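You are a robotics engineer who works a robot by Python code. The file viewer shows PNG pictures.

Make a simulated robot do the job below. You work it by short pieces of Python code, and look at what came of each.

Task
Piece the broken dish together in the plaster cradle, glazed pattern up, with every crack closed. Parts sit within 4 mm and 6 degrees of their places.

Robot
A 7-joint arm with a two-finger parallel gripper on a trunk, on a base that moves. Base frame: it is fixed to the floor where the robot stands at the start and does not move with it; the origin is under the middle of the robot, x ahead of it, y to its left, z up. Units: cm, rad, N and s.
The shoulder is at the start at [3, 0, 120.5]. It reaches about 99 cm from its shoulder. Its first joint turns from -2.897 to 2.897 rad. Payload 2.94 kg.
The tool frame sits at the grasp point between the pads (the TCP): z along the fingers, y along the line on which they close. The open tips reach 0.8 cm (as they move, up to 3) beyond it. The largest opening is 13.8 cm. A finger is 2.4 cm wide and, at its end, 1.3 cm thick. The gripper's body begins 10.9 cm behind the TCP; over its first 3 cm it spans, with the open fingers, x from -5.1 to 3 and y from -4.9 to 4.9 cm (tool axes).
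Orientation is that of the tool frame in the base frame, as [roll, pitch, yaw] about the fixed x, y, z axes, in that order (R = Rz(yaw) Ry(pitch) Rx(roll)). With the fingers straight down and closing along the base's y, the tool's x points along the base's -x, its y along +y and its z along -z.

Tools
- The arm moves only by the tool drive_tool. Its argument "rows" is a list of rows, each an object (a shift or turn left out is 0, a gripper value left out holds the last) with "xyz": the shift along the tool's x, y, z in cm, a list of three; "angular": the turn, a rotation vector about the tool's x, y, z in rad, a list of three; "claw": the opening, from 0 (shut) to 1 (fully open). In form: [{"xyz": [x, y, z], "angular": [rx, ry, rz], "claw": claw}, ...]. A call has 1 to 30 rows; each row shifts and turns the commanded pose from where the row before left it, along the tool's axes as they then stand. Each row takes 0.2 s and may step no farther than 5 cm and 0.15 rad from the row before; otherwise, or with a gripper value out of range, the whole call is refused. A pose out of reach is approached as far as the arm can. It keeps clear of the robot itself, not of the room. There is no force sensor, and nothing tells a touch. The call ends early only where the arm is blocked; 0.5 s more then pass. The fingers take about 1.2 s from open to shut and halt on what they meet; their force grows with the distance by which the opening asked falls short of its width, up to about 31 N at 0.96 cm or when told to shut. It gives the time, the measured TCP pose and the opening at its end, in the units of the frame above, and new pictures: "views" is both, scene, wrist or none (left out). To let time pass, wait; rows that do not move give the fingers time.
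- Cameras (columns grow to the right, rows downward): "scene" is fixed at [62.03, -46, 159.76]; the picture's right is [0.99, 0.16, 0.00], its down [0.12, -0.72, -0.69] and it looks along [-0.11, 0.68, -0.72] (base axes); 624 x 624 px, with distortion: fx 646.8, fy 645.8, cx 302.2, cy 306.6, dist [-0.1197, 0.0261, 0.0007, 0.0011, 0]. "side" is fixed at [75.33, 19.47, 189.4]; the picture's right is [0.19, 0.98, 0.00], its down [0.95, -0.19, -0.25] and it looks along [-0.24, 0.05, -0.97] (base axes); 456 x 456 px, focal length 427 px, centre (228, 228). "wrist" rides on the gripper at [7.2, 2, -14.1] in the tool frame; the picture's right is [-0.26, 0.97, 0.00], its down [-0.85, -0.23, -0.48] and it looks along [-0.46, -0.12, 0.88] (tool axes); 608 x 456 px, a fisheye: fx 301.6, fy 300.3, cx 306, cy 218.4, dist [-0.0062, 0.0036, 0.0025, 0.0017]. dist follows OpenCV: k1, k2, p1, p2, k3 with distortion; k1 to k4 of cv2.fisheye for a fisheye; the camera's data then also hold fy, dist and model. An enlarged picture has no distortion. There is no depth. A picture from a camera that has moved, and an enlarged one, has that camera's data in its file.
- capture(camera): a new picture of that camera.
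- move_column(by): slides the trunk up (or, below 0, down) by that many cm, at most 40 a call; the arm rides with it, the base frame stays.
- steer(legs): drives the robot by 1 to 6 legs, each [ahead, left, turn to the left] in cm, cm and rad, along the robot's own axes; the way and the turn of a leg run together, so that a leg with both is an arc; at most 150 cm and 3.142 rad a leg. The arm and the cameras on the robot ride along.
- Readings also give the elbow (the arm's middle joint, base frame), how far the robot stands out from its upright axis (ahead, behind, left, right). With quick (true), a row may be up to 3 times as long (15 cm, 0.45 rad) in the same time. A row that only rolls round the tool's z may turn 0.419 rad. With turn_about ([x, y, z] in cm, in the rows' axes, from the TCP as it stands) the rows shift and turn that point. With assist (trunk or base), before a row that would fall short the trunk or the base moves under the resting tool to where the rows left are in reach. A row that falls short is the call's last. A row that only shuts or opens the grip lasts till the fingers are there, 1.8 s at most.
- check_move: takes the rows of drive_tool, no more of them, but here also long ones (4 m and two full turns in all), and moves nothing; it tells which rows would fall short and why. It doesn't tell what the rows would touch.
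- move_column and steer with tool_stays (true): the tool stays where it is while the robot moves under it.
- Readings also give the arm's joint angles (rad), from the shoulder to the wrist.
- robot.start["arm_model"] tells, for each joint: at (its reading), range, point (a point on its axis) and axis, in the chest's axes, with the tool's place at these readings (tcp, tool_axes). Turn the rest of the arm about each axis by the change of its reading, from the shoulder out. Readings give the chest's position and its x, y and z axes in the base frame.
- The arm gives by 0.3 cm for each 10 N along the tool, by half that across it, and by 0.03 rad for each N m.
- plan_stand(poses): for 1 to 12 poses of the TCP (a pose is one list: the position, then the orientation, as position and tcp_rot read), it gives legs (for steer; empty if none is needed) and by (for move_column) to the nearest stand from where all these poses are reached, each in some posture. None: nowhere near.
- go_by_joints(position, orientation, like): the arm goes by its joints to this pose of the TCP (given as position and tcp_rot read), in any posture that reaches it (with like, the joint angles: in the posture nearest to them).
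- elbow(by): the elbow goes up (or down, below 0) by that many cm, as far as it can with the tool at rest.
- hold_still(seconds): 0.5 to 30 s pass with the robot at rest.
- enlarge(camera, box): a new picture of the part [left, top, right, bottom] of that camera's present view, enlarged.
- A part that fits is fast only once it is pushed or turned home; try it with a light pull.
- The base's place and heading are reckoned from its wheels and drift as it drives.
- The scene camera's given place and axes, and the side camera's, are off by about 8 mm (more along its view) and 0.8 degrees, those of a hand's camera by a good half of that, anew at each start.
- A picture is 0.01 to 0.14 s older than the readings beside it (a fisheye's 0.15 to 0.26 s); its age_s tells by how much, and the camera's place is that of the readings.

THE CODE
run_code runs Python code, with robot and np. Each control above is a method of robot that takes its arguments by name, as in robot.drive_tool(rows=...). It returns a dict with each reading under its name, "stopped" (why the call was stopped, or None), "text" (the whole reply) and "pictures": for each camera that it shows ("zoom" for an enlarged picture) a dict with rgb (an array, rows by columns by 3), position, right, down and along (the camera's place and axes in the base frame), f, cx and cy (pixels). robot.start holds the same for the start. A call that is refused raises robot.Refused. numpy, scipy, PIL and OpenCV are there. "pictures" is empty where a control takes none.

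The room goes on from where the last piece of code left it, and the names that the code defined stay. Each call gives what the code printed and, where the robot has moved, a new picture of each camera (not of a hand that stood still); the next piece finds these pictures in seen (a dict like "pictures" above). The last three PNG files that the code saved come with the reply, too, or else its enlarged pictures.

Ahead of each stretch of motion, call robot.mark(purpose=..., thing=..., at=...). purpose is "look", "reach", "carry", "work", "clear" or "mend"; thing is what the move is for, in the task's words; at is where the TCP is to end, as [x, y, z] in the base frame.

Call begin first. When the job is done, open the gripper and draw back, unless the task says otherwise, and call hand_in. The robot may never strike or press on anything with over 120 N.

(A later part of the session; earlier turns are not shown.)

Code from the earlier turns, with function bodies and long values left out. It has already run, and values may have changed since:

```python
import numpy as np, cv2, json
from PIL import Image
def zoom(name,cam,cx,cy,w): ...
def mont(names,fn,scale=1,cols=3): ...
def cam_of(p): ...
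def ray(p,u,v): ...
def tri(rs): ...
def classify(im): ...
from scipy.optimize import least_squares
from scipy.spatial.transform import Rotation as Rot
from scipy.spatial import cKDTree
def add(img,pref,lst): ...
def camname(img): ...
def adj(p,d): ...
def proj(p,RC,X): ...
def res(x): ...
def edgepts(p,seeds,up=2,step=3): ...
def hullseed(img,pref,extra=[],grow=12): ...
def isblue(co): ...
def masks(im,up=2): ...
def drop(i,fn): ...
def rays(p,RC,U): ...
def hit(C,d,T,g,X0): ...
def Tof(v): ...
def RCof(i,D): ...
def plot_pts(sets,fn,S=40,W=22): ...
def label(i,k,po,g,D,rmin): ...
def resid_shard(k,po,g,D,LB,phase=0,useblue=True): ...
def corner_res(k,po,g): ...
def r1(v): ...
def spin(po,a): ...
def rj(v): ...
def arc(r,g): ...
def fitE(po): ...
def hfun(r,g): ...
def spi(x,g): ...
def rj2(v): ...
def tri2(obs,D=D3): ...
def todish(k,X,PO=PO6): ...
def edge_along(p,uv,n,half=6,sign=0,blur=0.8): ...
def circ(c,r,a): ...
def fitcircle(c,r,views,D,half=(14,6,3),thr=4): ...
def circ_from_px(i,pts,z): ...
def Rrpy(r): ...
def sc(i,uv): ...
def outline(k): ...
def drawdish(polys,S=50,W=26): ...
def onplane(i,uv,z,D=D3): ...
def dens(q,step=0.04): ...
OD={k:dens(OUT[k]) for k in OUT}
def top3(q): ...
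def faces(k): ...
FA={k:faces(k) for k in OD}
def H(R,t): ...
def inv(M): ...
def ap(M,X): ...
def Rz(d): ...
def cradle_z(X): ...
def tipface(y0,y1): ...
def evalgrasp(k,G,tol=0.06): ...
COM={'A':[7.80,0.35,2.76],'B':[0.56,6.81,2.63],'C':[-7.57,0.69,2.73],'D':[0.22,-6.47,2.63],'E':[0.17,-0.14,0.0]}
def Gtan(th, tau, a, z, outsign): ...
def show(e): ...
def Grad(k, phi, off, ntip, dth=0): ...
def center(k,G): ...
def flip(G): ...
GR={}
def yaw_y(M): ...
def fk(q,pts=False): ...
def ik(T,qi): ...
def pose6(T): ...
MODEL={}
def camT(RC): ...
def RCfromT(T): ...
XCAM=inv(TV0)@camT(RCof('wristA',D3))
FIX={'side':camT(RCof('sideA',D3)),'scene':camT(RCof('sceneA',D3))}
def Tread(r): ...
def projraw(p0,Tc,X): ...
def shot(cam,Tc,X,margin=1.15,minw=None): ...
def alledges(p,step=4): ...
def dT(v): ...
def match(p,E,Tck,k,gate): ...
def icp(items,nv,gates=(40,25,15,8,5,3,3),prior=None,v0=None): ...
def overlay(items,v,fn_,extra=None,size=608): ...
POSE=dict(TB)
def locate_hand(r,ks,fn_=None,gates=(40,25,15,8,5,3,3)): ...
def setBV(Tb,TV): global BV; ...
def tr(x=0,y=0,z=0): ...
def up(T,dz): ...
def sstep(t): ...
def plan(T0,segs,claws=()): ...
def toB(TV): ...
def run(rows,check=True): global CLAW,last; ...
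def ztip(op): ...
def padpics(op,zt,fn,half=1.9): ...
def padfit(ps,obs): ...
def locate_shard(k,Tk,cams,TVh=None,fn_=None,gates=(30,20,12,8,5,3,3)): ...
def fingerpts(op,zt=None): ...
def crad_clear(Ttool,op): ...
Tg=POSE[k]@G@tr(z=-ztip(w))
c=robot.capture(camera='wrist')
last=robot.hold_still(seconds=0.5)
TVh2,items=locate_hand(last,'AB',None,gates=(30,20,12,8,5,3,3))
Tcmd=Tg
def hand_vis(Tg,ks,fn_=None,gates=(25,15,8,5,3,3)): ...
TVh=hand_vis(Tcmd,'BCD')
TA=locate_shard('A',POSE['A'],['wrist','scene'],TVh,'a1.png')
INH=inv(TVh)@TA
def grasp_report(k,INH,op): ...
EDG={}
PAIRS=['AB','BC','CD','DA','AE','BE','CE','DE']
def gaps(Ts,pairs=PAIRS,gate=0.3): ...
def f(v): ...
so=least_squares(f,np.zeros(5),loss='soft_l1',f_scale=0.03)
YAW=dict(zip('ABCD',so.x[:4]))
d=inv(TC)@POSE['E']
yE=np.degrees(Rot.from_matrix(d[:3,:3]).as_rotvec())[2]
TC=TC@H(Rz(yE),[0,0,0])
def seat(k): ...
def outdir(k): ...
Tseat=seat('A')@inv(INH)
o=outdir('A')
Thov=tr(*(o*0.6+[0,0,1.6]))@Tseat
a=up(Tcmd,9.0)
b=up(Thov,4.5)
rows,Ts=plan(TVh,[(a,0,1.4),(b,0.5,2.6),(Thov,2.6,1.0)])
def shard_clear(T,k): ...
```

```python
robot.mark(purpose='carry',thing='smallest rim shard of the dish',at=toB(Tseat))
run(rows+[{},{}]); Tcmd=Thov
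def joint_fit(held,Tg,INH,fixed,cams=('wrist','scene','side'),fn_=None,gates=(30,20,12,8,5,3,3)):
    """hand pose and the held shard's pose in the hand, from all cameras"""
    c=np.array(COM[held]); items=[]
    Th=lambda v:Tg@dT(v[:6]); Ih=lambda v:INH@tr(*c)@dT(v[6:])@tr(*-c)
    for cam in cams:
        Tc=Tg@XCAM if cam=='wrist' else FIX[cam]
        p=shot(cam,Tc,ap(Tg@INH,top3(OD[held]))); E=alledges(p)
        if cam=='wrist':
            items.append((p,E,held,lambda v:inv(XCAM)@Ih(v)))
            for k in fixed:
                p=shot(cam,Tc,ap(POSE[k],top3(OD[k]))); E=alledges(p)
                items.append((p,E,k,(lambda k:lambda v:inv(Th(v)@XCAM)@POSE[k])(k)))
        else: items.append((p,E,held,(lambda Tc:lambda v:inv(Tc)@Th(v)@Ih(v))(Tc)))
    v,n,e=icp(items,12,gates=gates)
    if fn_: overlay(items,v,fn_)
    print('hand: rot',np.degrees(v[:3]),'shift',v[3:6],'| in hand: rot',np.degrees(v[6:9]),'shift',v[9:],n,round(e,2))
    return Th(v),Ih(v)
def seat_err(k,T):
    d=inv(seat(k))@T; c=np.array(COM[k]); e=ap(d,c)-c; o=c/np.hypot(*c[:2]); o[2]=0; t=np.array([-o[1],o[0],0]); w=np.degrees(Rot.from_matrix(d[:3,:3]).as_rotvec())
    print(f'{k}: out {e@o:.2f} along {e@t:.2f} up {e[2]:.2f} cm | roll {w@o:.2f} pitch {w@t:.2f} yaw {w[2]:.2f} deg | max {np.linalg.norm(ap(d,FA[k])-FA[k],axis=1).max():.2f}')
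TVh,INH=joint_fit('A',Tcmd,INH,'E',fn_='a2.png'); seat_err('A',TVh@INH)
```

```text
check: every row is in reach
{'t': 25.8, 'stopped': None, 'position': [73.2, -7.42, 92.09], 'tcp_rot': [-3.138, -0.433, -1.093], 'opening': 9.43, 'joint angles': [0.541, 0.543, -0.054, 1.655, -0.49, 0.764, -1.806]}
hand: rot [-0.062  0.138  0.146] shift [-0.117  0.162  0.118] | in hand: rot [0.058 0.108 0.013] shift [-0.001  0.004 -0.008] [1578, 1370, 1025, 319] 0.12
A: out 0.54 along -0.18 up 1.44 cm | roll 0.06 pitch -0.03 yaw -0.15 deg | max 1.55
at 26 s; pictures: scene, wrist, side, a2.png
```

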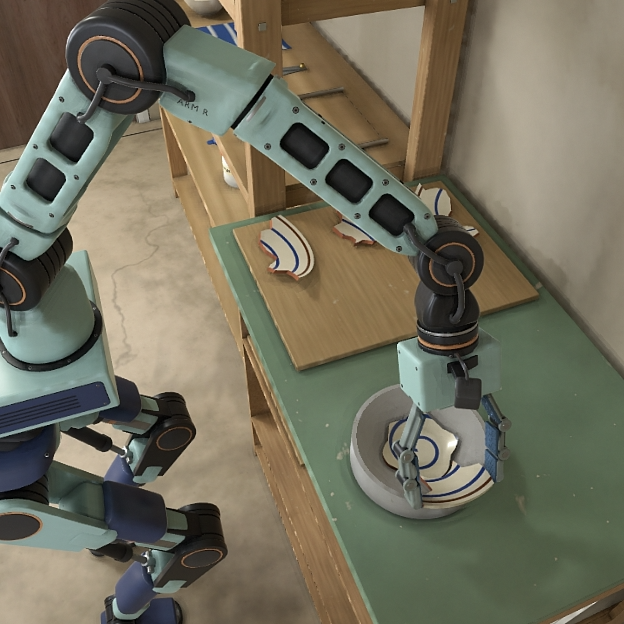

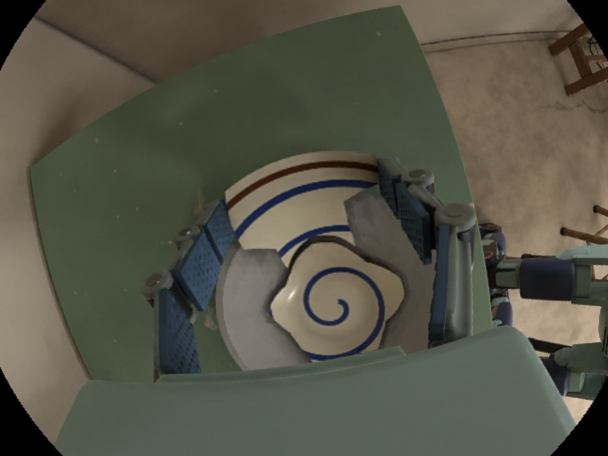

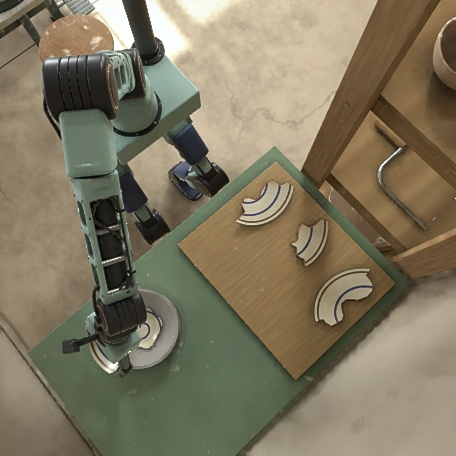

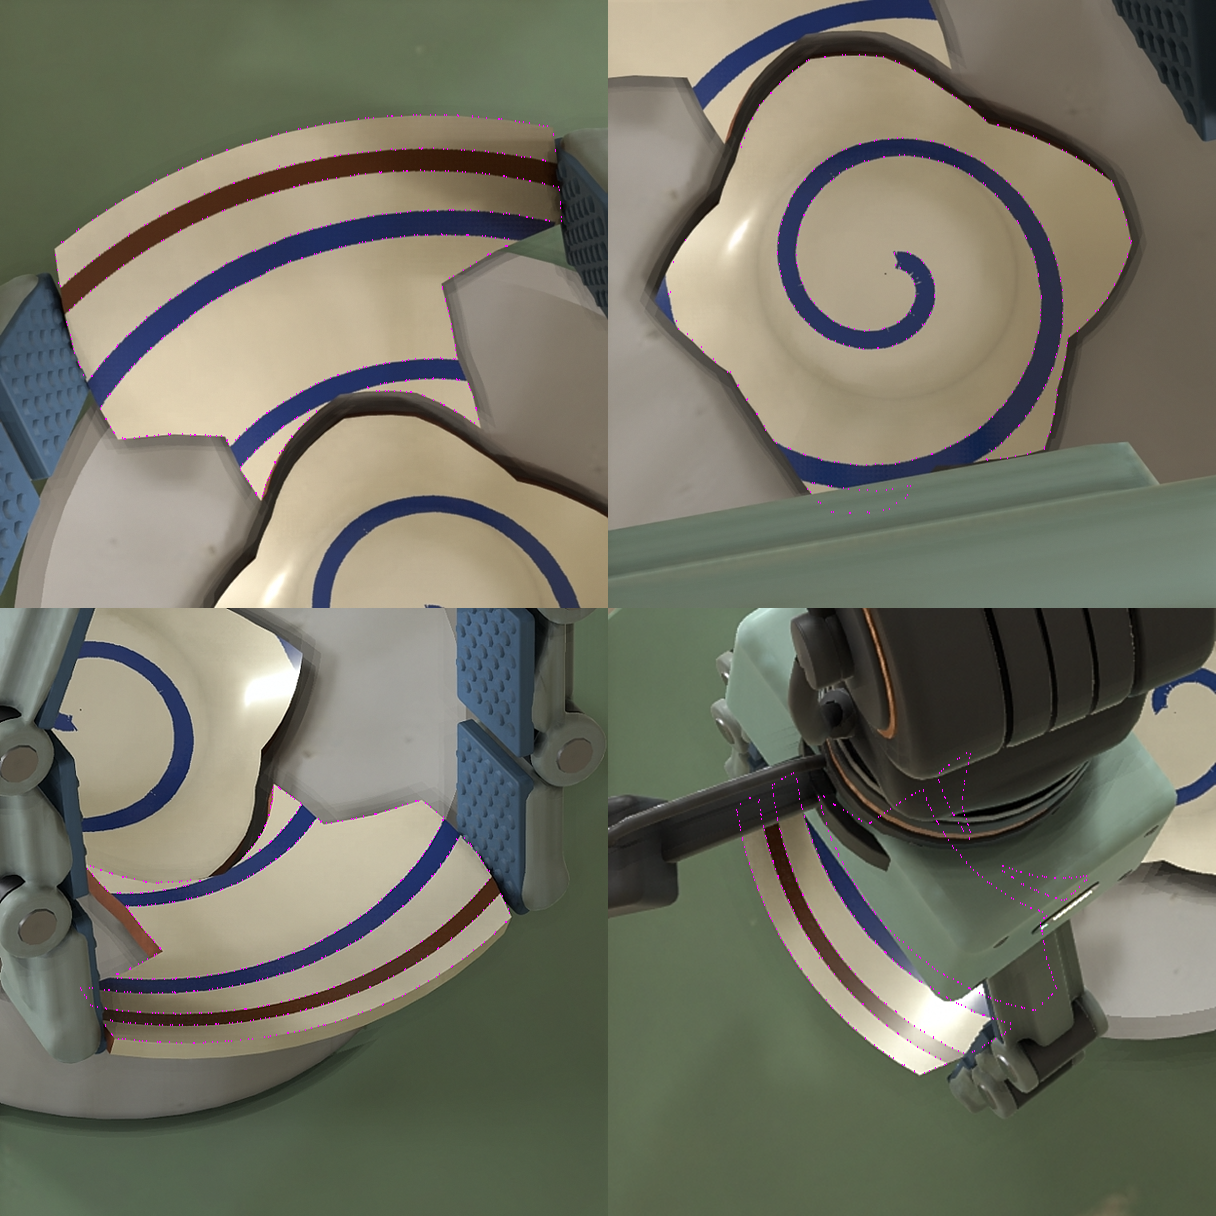

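```python
Tseat=seat('A')@inv(INH)
w1=tr(*(o*0.3+[0,0,0.4]))@Tseat; Tend=tr(*(o*(-0.02)+[0,0,0.02]))@Tseat
rows,Ts=plan(TVh,[(w1,0,0.8),(Tend,0.5,0.7)])
robot.mark(purpose='carry',thing='smallest rim shard of the dish',at=toB(Tend))
run(rows+[{},{}],False); Tcmd=Tend
TVh,INH=joint_fit('A',Tcmd,INH,'E',fn_='a3.png',gates=(15,10,6,4,3,3)); seat_err('A',TVh@INH)
TE=locate_shard('E',POSE['E'],['scene','side'],None,None,gates=(10,6,4,3))
print({p:(round(float(np.mean(g[0])),2),round(float(np.min(g[0])),2),round(float(np.max(g[0])),2),round(float(np.mean(g[1])),2)) for p,g in gaps({'A':TVh@INH,'E':TE}).items()})
```

```text
6 rows, max step 0.40 cm 0.001 rad
{'t': 28.2, 'stopped': None, 'position': [73.08, -7.0, 90.73], 'tcp_rot': [-3.138, -0.433, -1.093], 'opening': 9.43, 'joint angles': [0.527, 0.56, -0.061, 1.672, -0.501, 0.737, -1.778]}
hand: rot [ 0.605 -0.436  0.947] shift [0.081 0.042 0.075] | in hand: rot [-0.289 -0.131  0.056] shift [-0.003 -0.003  0.037] [1594, 1269, 1088, 333] 0.19
A: out 0.07 along -0.01 up 0.03 cm | roll 0.68 pitch 0.25 yaw -0.55 deg | max 0.14
shard fit E rot deg [ 0.092 -0.047  0.052] shift [ 0.002  0.001 -0.005] [926, 273] 0.16
{'AE': (0.16, 0.04, 0.23, -0.08)}
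at 28 s; pictures: scene, wrist, side, a3.png
```

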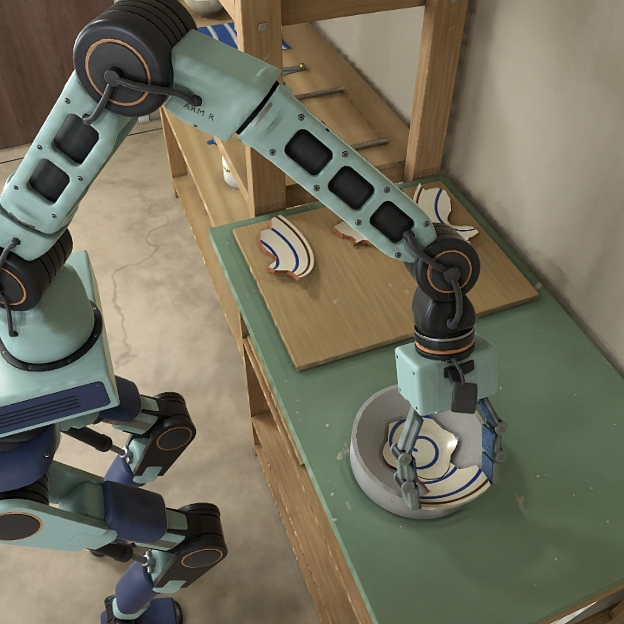

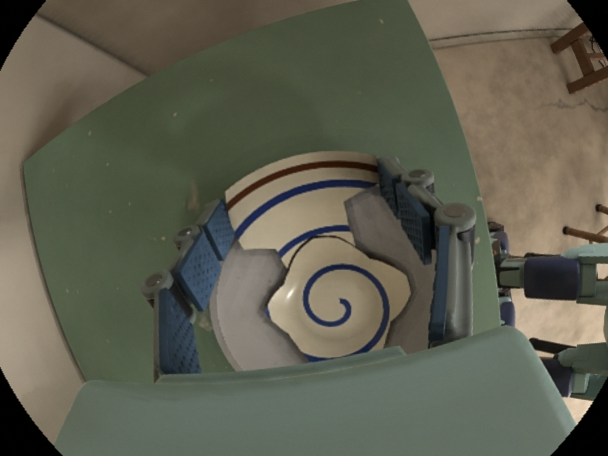

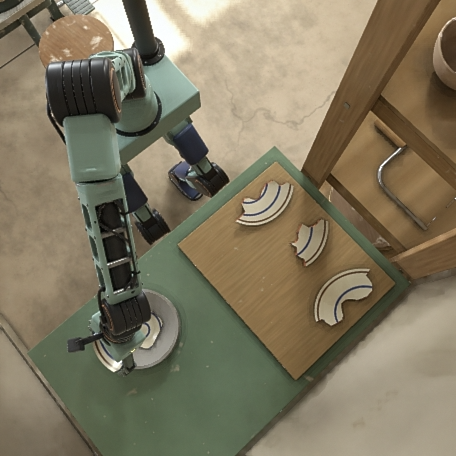

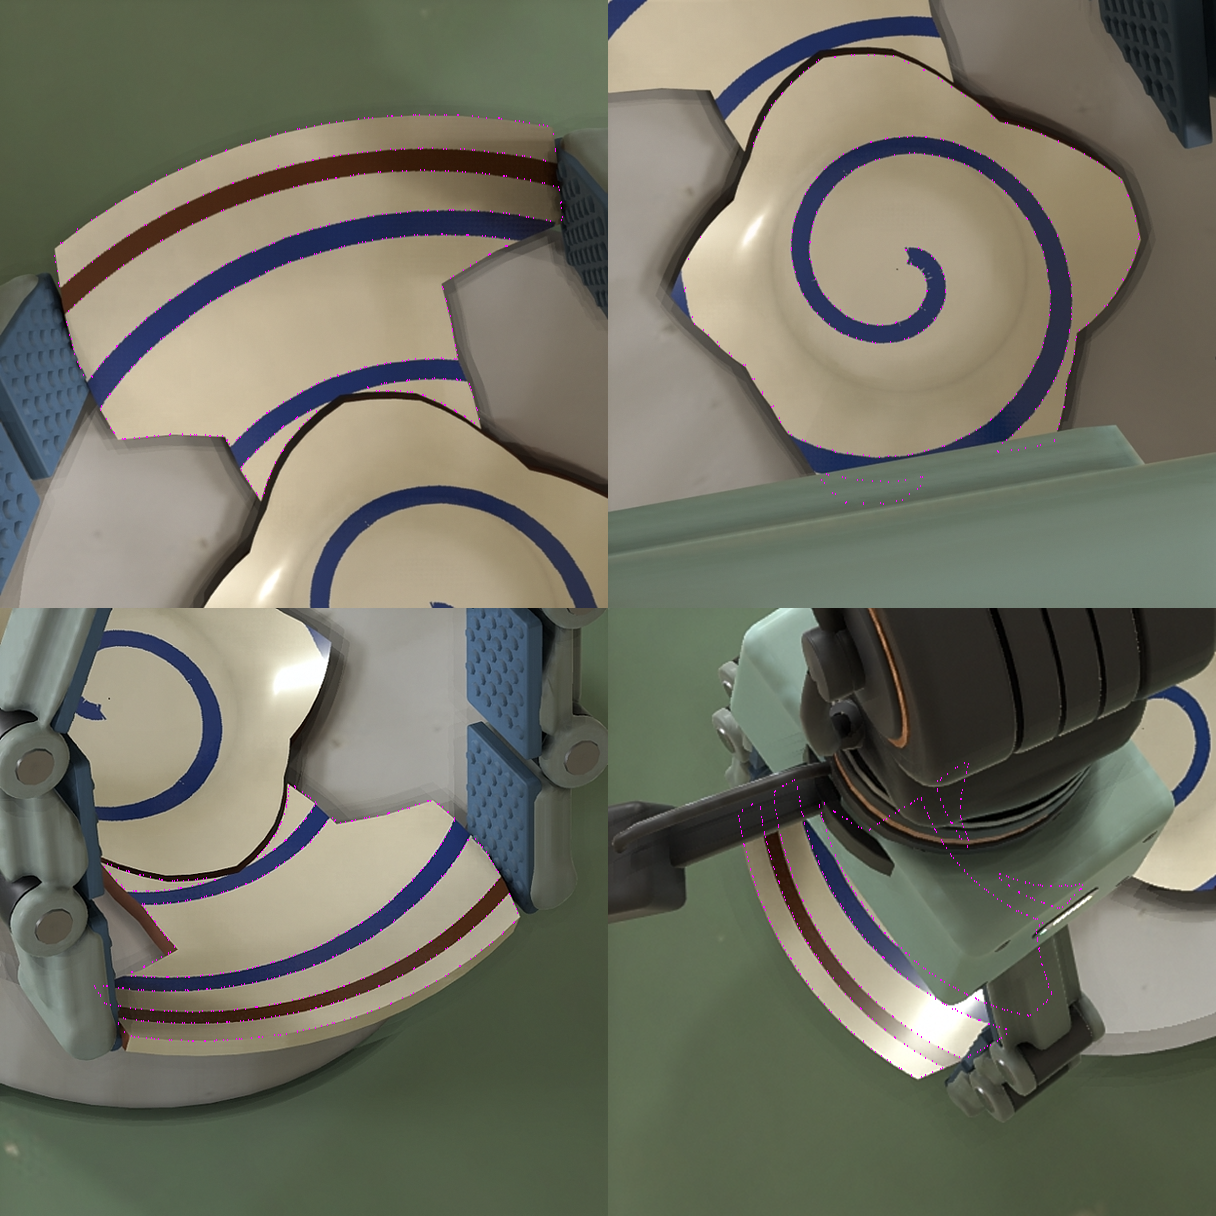

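```python
Tin=tr(*(o*(-0.09)+[0,0,-0.04]))@TVh
rows,Ts=plan(TVh,[(Tin,0,0.4)])
robot.mark(purpose='work',thing='smallest rim shard of the dish',at=toB(Tin))
run(rows+[{'claw':0.69},{'claw':0.75}],False); Tcmd=Tin
k='C'; G,w=GR[k]
Tg=POSE[k]@G@tr(z=-ztip(w)); Tpre=Tg@tr(z=-2.3)
a=Tcmd@tr(z=-6.0); b=Tg@tr(z=-8.5)
rows,Ts=plan(Tcmd,[(a,0,1.0),(b,0.5,3.6),(Tpre,3.5,1.0)],[(1.0,0.4,1.2)])
print([round(float(ap(T,fingerpts(13.8,2.0))[:,2].min()),1) for T in Ts])
POSE['A']=locate_shard('A',Tcmd@INH,['scene','side'],None,None,gates=(15,10,6,4,3,3)); seat_err('A',POSE['A'])
print(robot.check_move(rows=rows)['text'])
```

```text
2 rows, max step 0.05 cm 0.000 rad
{'t': 29.2, 'stopped': None, 'position': [73.03, -6.87, 90.57], 'tcp_rot': [-3.141, -0.434, -1.093], 'opening': 10.33, 'joint angles': [0.525, 0.562, -0.063, 1.674, -0.504, 0.735, -1.775]}
23 rows, max step 4.43 cm 0.098 rad
[88.5, 89.9, 91.6, 92.9, 93.4, 93.3, 93.2, 93.1, 93.0, 92.9, 92.9, 92.8, 92.8, 92.7, 92.5, 92.3, 92.1, 91.8, 90.6, 88.8, 86.9, 85.8, 85.7]
shard fit A rot deg [-0.37  -0.223 -0.291] shift [-0.106 -0.002 -0.062] [1043, 304] 0.08
A: out -0.13 along -0.01 up -0.08 cm | roll 0.30 pitch 0.05 yaw -0.84 deg | max 0.23
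every row is in reach
at 29 s; pictures: scene, wrist, side, 113_zoom.png, 114_zoom.png
```

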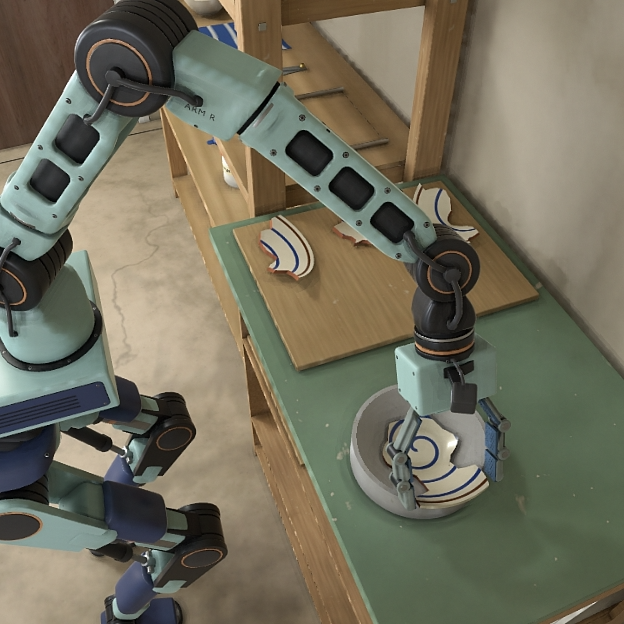

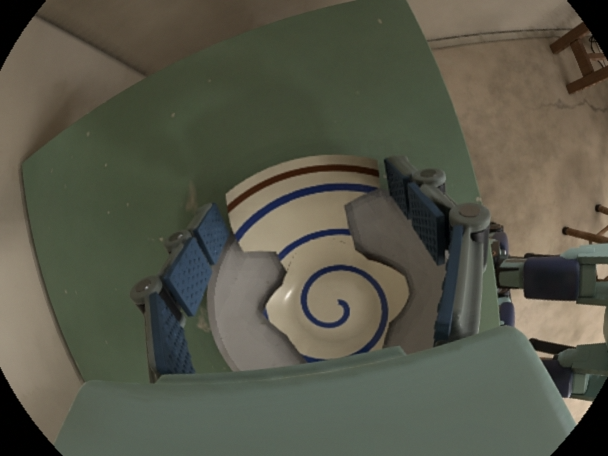

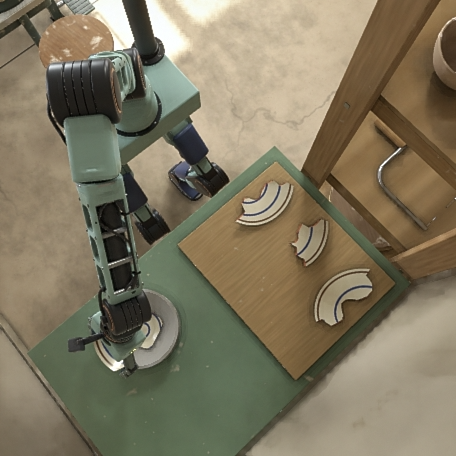

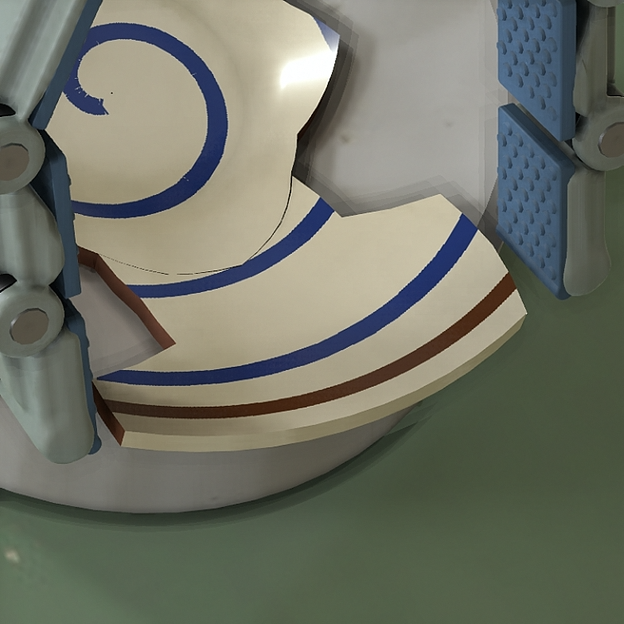

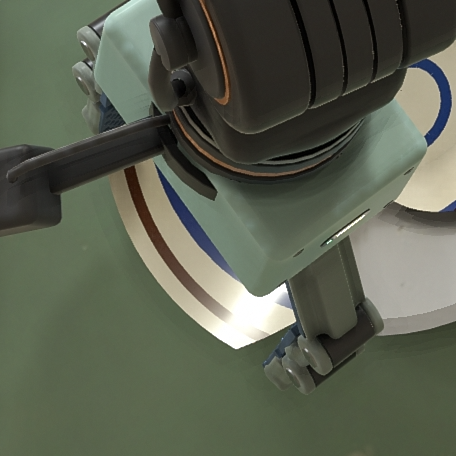

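```python
robot.mark(purpose='clear',thing='smallest rim shard of the dish',at=toB(Ts[3]))
robot.mark(purpose='reach',thing='second small rim shard of the dish',at=toB(Tg))
run(rows+[{},{}],False); Tcmd=Tpre
TVh=hand_vis(Tcmd,'CBD','h3.png',gates=(40,25,15,8,5,3,3))
for k in 'EA':
    POSE[k]=locate_shard(k,POSE[k],['scene','side'],None,None,gates=(10,6,4,3)); seat_err(k,POSE[k])
def gapreport(ks): print({p:(round(float(np.mean(g[0])),2),round(float(np.min(g[0])),2),round(float(np.max(g[0])),2),round(float(np.mean(g[1])),2)) for p,g in gaps({k:POSE[k] for k in ks}).items()})
gapreport('AE')
Image.fromarray(shot('side',FIX['side'],ap(TC,circ([0,0,4],11,np.linspace(0,6.3,20))))['rgb']).save('c1.png')
```

```text
{'t': 34.3, 'stopped': None, 'position': [57.64, 44.26, 88.43], 'tcp_rot': [3.06, -0.076, -2.133], 'opening': 13.76, 'joint angles': [-0.18, 0.731, 0.044, 1.363, 0.03, 1.147, -0.307]}
hand fit: rot [-0.243  1.05  -0.858] shift(tool) [0.285 0.381 0.199] [1209, 779, 680] 0.11
shard fit E rot deg [ 0.133 -0.093 -0.109] shift [-0.002 -0.006  0.001] [1307, 793] 0.14
E: out -0.10 along -0.01 up 0.02 cm | roll 0.08 pitch 0.41 yaw -0.11 deg | max 0.11
shard fit A rot deg [ 0.023  0.004 -0.012] shift [ 0.001 -0.003 -0.001] [1141, 765] 0.09
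A: out -0.13 along -0.01 up -0.08 cm | roll 0.32 pitch 0.06 yaw -0.85 deg | max 0.23
{'AE': (0.02, -0.1, 0.08, 0.04)}
at 34 s; pictures: scene, wrist, side, h3.png, c1.png
```

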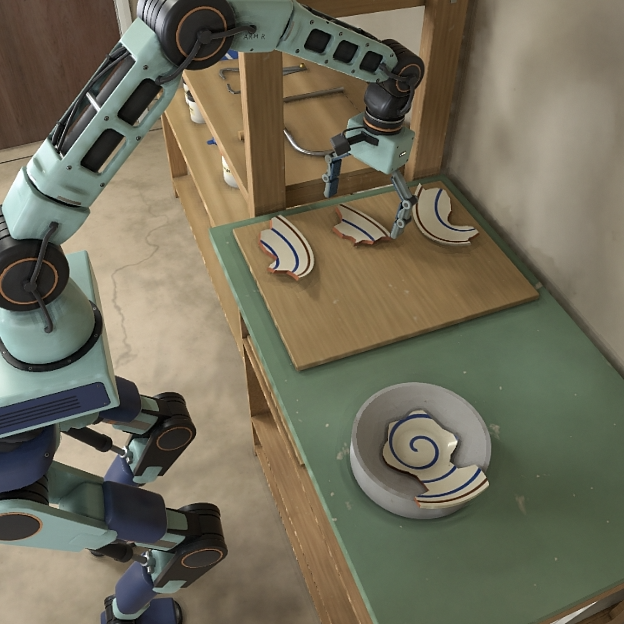

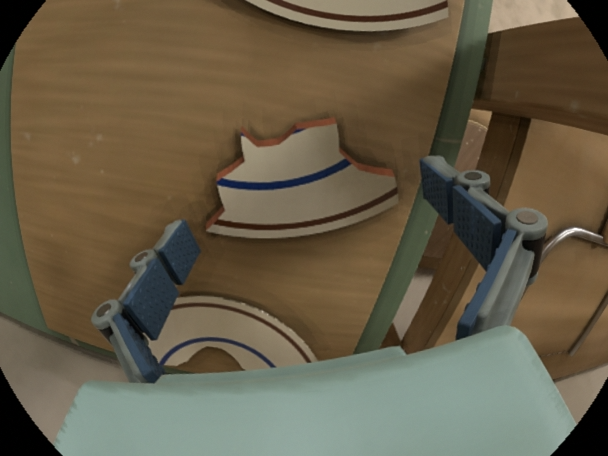

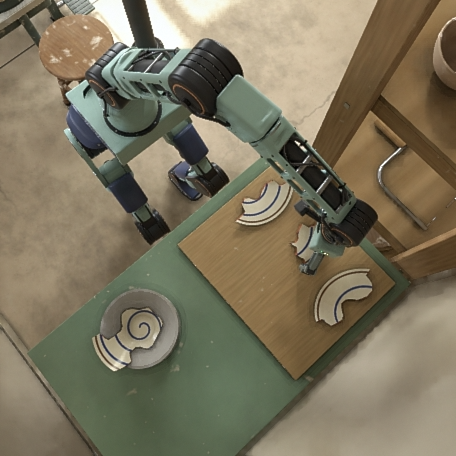

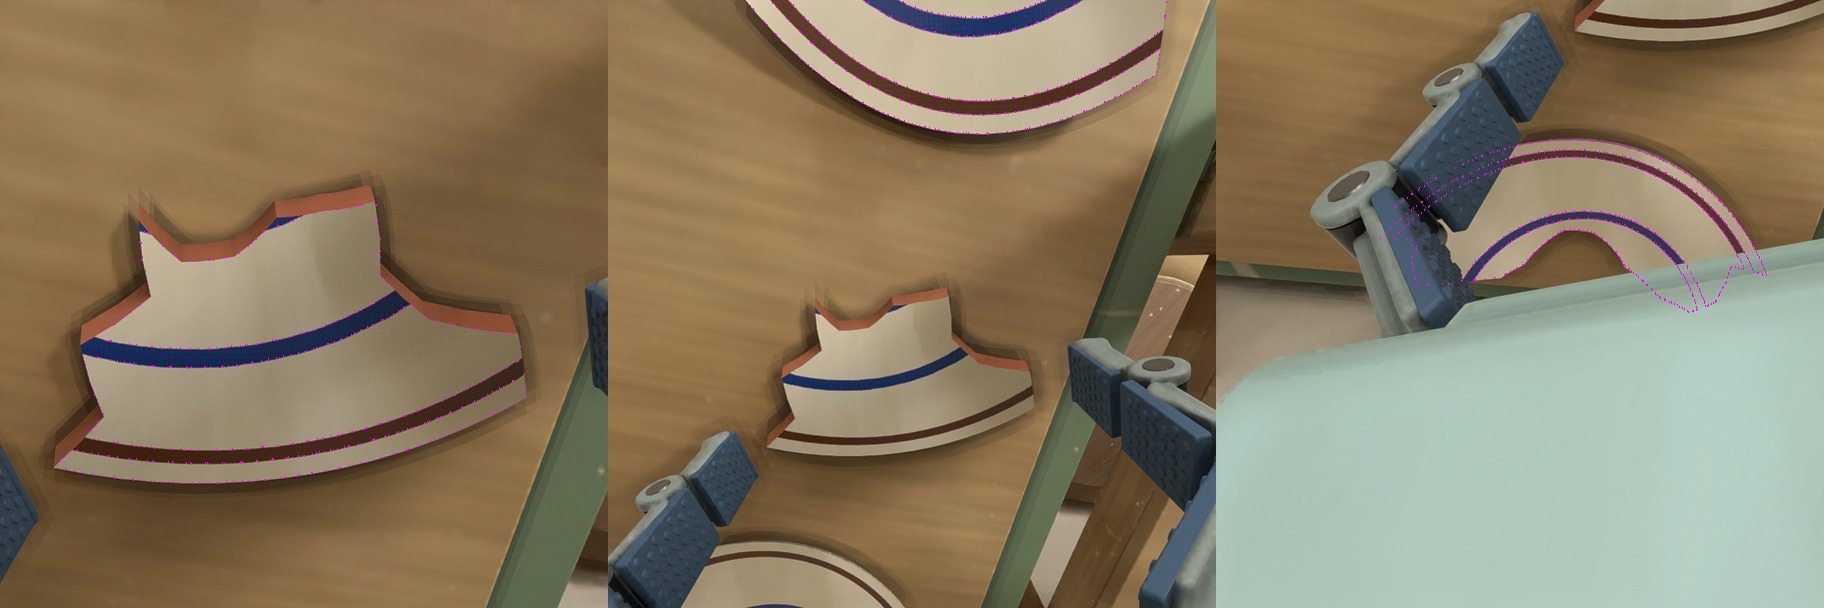

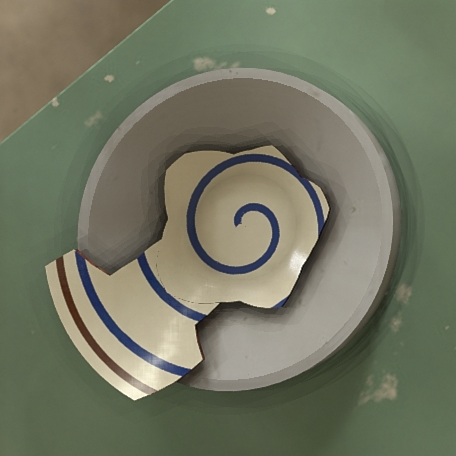

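```python
setBV(Tread(last),TVh)
def finger_dist(T,op,k):
    x=ap(inv(T)@POSE[k],FA[k]); zt=ztip(op)
    dx=np.maximum(np.abs(x[:,0])-1.2,0); dy=np.maximum(np.abs(np.abs(x[:,1])-(op/2+0.65))-0.65,0); dz=np.maximum(x[:,2]-zt,0)
    return float(np.sqrt(dx**2+dy**2+dz**2).min())
GR['C']=(GR['C'][0]@tr(z=-0.03),GR['C'][1]); Tg=POSE['C']@GR['C'][0]@tr(z=-ztip(GR['C'][1]))
print([round(finger_dist(Tg,13.8,k),2) for k in 'BCD'],show(evalgrasp('C',GR['C'][0])))
rows,Ts=plan(TVh,[(Tg@tr(z=-1.2),0,0.7),(Tg,0.4,0.7)])
rows+=[{'claw':0.93},{'claw':0.855},{},{}]
robot.mark(purpose='reach',thing='second small rim shard of the dish',at=toB(Tg))
run(rows,False); Tcmd=Tg
TVh=hand_vis(Tcmd,'BD')
TS=locate_shard('C',POSE['C'],['wrist','scene'],TVh,'c2.png')
INH=inv(TVh)@TS; grasp_report('C',INH,last['opening'])
```

```text
[7.92, 0.61, 4.9] {'w': 12.57, 'mid': 0.0, 'board': 0.21, 'crad': 0.16, 'hx': [-1.18, 0.17], 'lx': [-0.34, 0.02], 'hz': [-0.47, -0.02], 'lz': [-1.25, -0.61], 'com': [0.41, 0.16, 0.37]}
6 rows, max step 0.55 cm 0.010 rad
{'t': 36.9, 'stopped': None, 'position': [57.81, 44.05, 86.38], 'tcp_rot': [3.067, -0.057, -2.15], 'opening': 12.59, 'joint angles': [-0.178, 0.74, 0.04, 1.407, 0.033, 1.072, -0.297]}
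hand fit: rot [ 0.088 -0.099  0.065] shift(tool) [ 0.163  0.009 -0.044] [605, 574] 0.09
shard fit C rot deg [ 0.029 -0.018 -0.075] shift [-0.003  0.006 -0.023] [1205, 787] 0.13
{'w': 12.57, 'mid': -0.02, 'board': 0.29, 'crad': 0.15, 'hx': [-1.2, -0.02], 'lx': [-0.5, -0.14], 'hz': [-0.4, -0.0], 'lz': [-1.17, -0.53], 'com': [0.26, 0.15, 0.44]}
at 37 s; pictures: scene, wrist, side, c2.png
```

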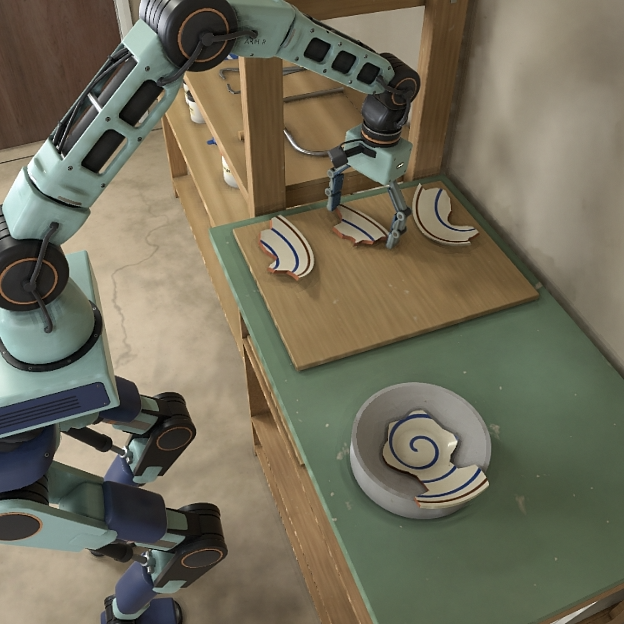

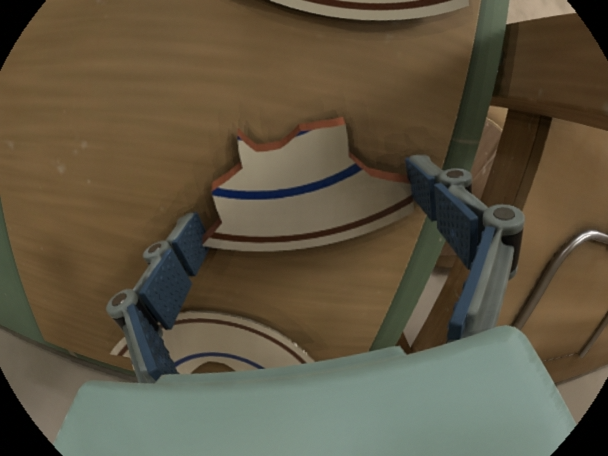

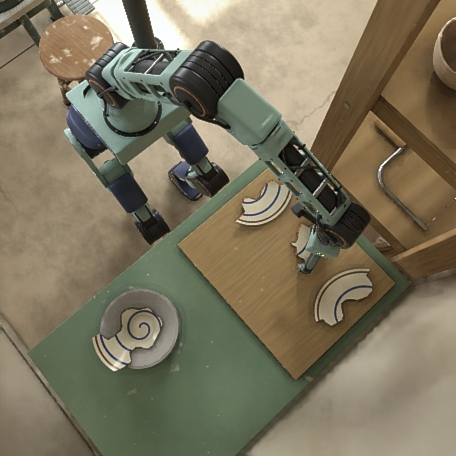

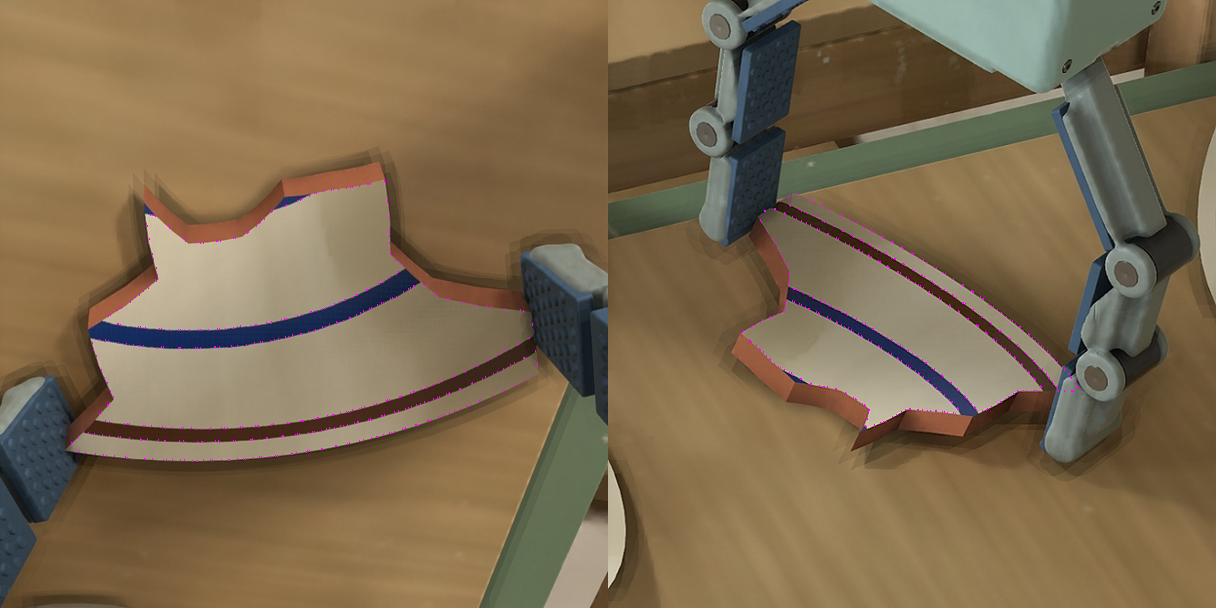

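```python
k='C'; Tseat=seat(k)@inv(INH); o=outdir(k)
Thov=tr(*(o*0.6+[0,0,1.7]))@Tseat
a=up(TVh,9.0); b=up(Thov,4.0)
rows,Ts=plan(TVh,[(a,0,1.4),(b,0.5,3.3),(Thov,3.3,1.0)])
print([round(float(shard_clear(T@INH,k)),1) for T in Ts])
robot.mark(purpose='carry',thing='second small rim shard of the dish',at=toB(Tseat))
run(rows+[{},{}]); Tcmd=Thov
TVh,INH=joint_fit(k,Tcmd,INH,'EA',fn_='c3.png'); seat_err(k,TVh@INH)
```

```text
22 rows, max step 3.68 cm 0.115 rad
[9.2, 10.4, 12.2, 14.2, 15.9, 17.1, 17.4, 17.2, 17.0, 16.9, 16.7, 16.5, 16.3, 16.2, 16.0, 3.7, 4.5, 4.3, 3.3, 2.2, 1.4, 1.3]
check: every row is in reach
{'t': 41.8, 'stopped': None, 'position': [66.77, 6.39, 91.23], 'tcp_rot': [-3.138, 0.478, -1.044], 'opening': 12.59, 'joint angles': [0.85, 0.724, 0.239, 1.4, 0.22, 1.339, -2.325]}
hand: rot [ 0.215 -0.257  0.254] shift [0.182 0.185 0.203] | in hand: rot [-0.077 -0.28   0.029] shift [ 0.044 -0.005  0.028] [1277, 1223, 116, 588, 812] 0.14
C: out 0.47 along 0.15 up 1.47 cm | roll 0.01 pitch 0.02 yaw -0.29 deg | max 1.56
at 42 s; pictures: scene, wrist, side, c3.png
```

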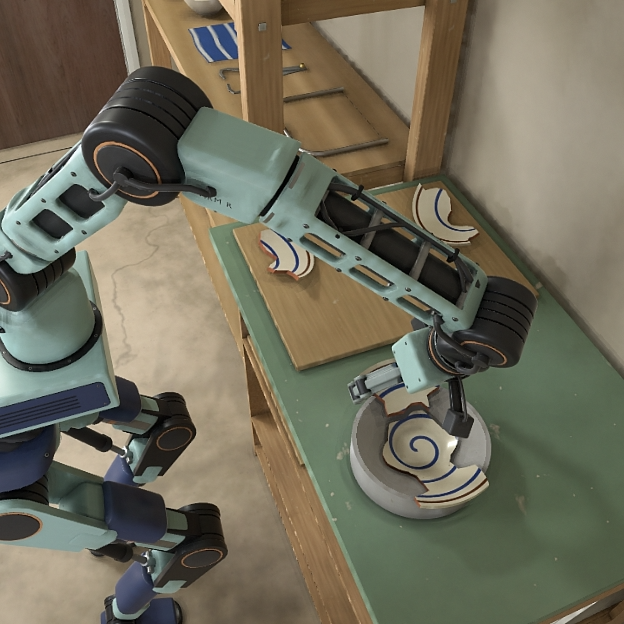

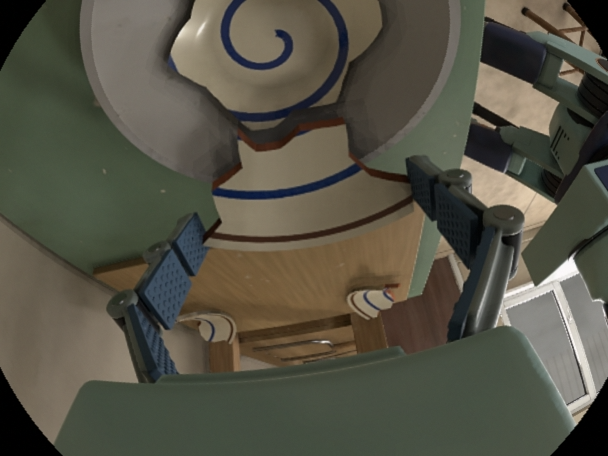

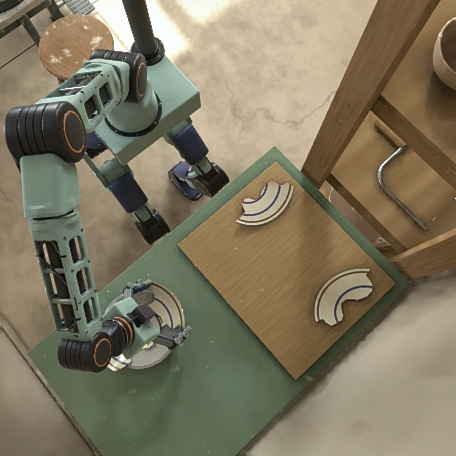

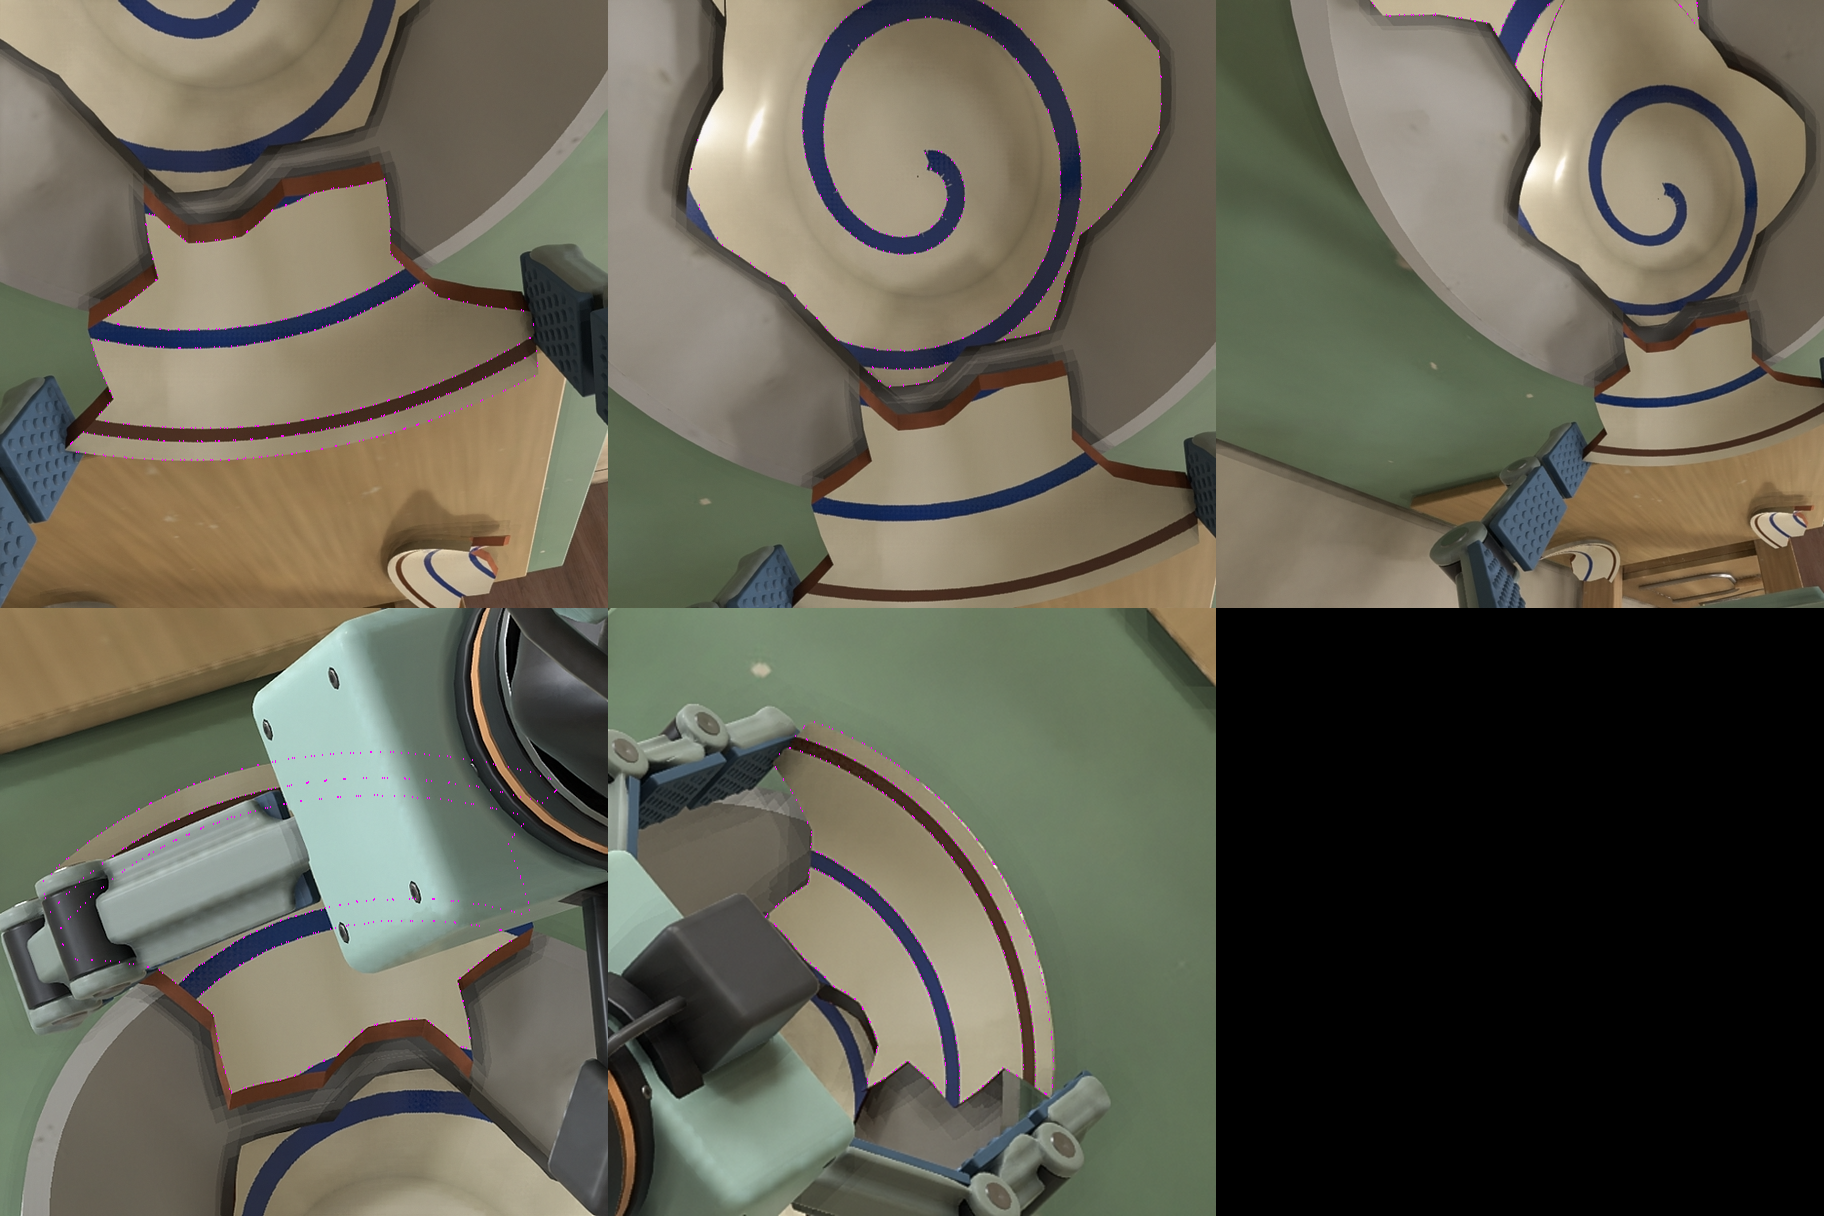

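```python
Tseat=seat(k)@inv(INH)
w1=tr(*(o*0.35+[0,0,0.5]))@Tseat; Tend=tr(*(o*0.10+[0,0,0.11]))@Tseat
rows,Ts=plan(TVh,[(w1,0,0.8),(Tend,0.5,0.7)])
robot.mark(purpose='carry',thing='second small rim shard of the dish',at=toB(Tend))
run(rows+[{},{'claw':0.92},{'claw':0.98},{}],False); Tcmd=Tend
POSE['C']=locate_shard('C',seat('C'),['scene','side'],None,'c4.png',gates=(15,10,6,4,3,3)); seat_err('C',POSE['C'])
for k in 'EA':
    POSE[k]=locate_shard(k,POSE[k],['scene','side'],None,None,gates=(10,6,4,3)); seat_err(k,POSE[k])
gapreport('ACE')
TVh=hand_vis(Tcmd,'CE','h4.png')
```

```text
6 rows, max step 0.37 cm 0.002 rad
{'t': 43.9, 'stopped': None, 'position': [67.05, 6.21, 89.74], 'tcp_rot': [-3.137, 0.479, -1.036], 'opening': 13.51, 'joint angles': [0.848, 0.752, 0.237, 1.389, 0.213, 1.326, -2.337]}
shard fit C rot deg [ 0.128 -0.129  0.147] shift [-0.004  0.023 -0.046] [518, 800] 0.16
C: out 0.01 along -0.02 up -0.05 cm | roll -0.14 pitch 0.12 yaw 0.15 deg | max 0.07
shard fit E rot deg [-0.035 -0.135  0.049] shift [ 0.016 -0.004  0.001] [1164, 88] 0.17
E: out -0.08 along 0.00 up 0.02 cm | roll 0.14 pitch 0.28 yaw -0.06 deg | max 0.09
shard fit A rot deg [-0.033 -0.041  0.098] shift [ 0.003  0.004 -0.002] [1111, 125] 0.08
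A: out -0.12 along -0.01 up -0.08 cm | roll 0.29 pitch 0.02 yaw -0.75 deg | max 0.22
{'AE': (0.01, -0.11, 0.07, 0.06), 'CE': (0.01, -0.06, 0.04, 0.04)}
hand fit: rot [-0.113  0.101 -0.033] shift(tool) [-0.091 -0.041 -0.073] [1223, 1150] 0.13
at 44 s; pictures: scene, wrist, side, c4.png, h4.png
```

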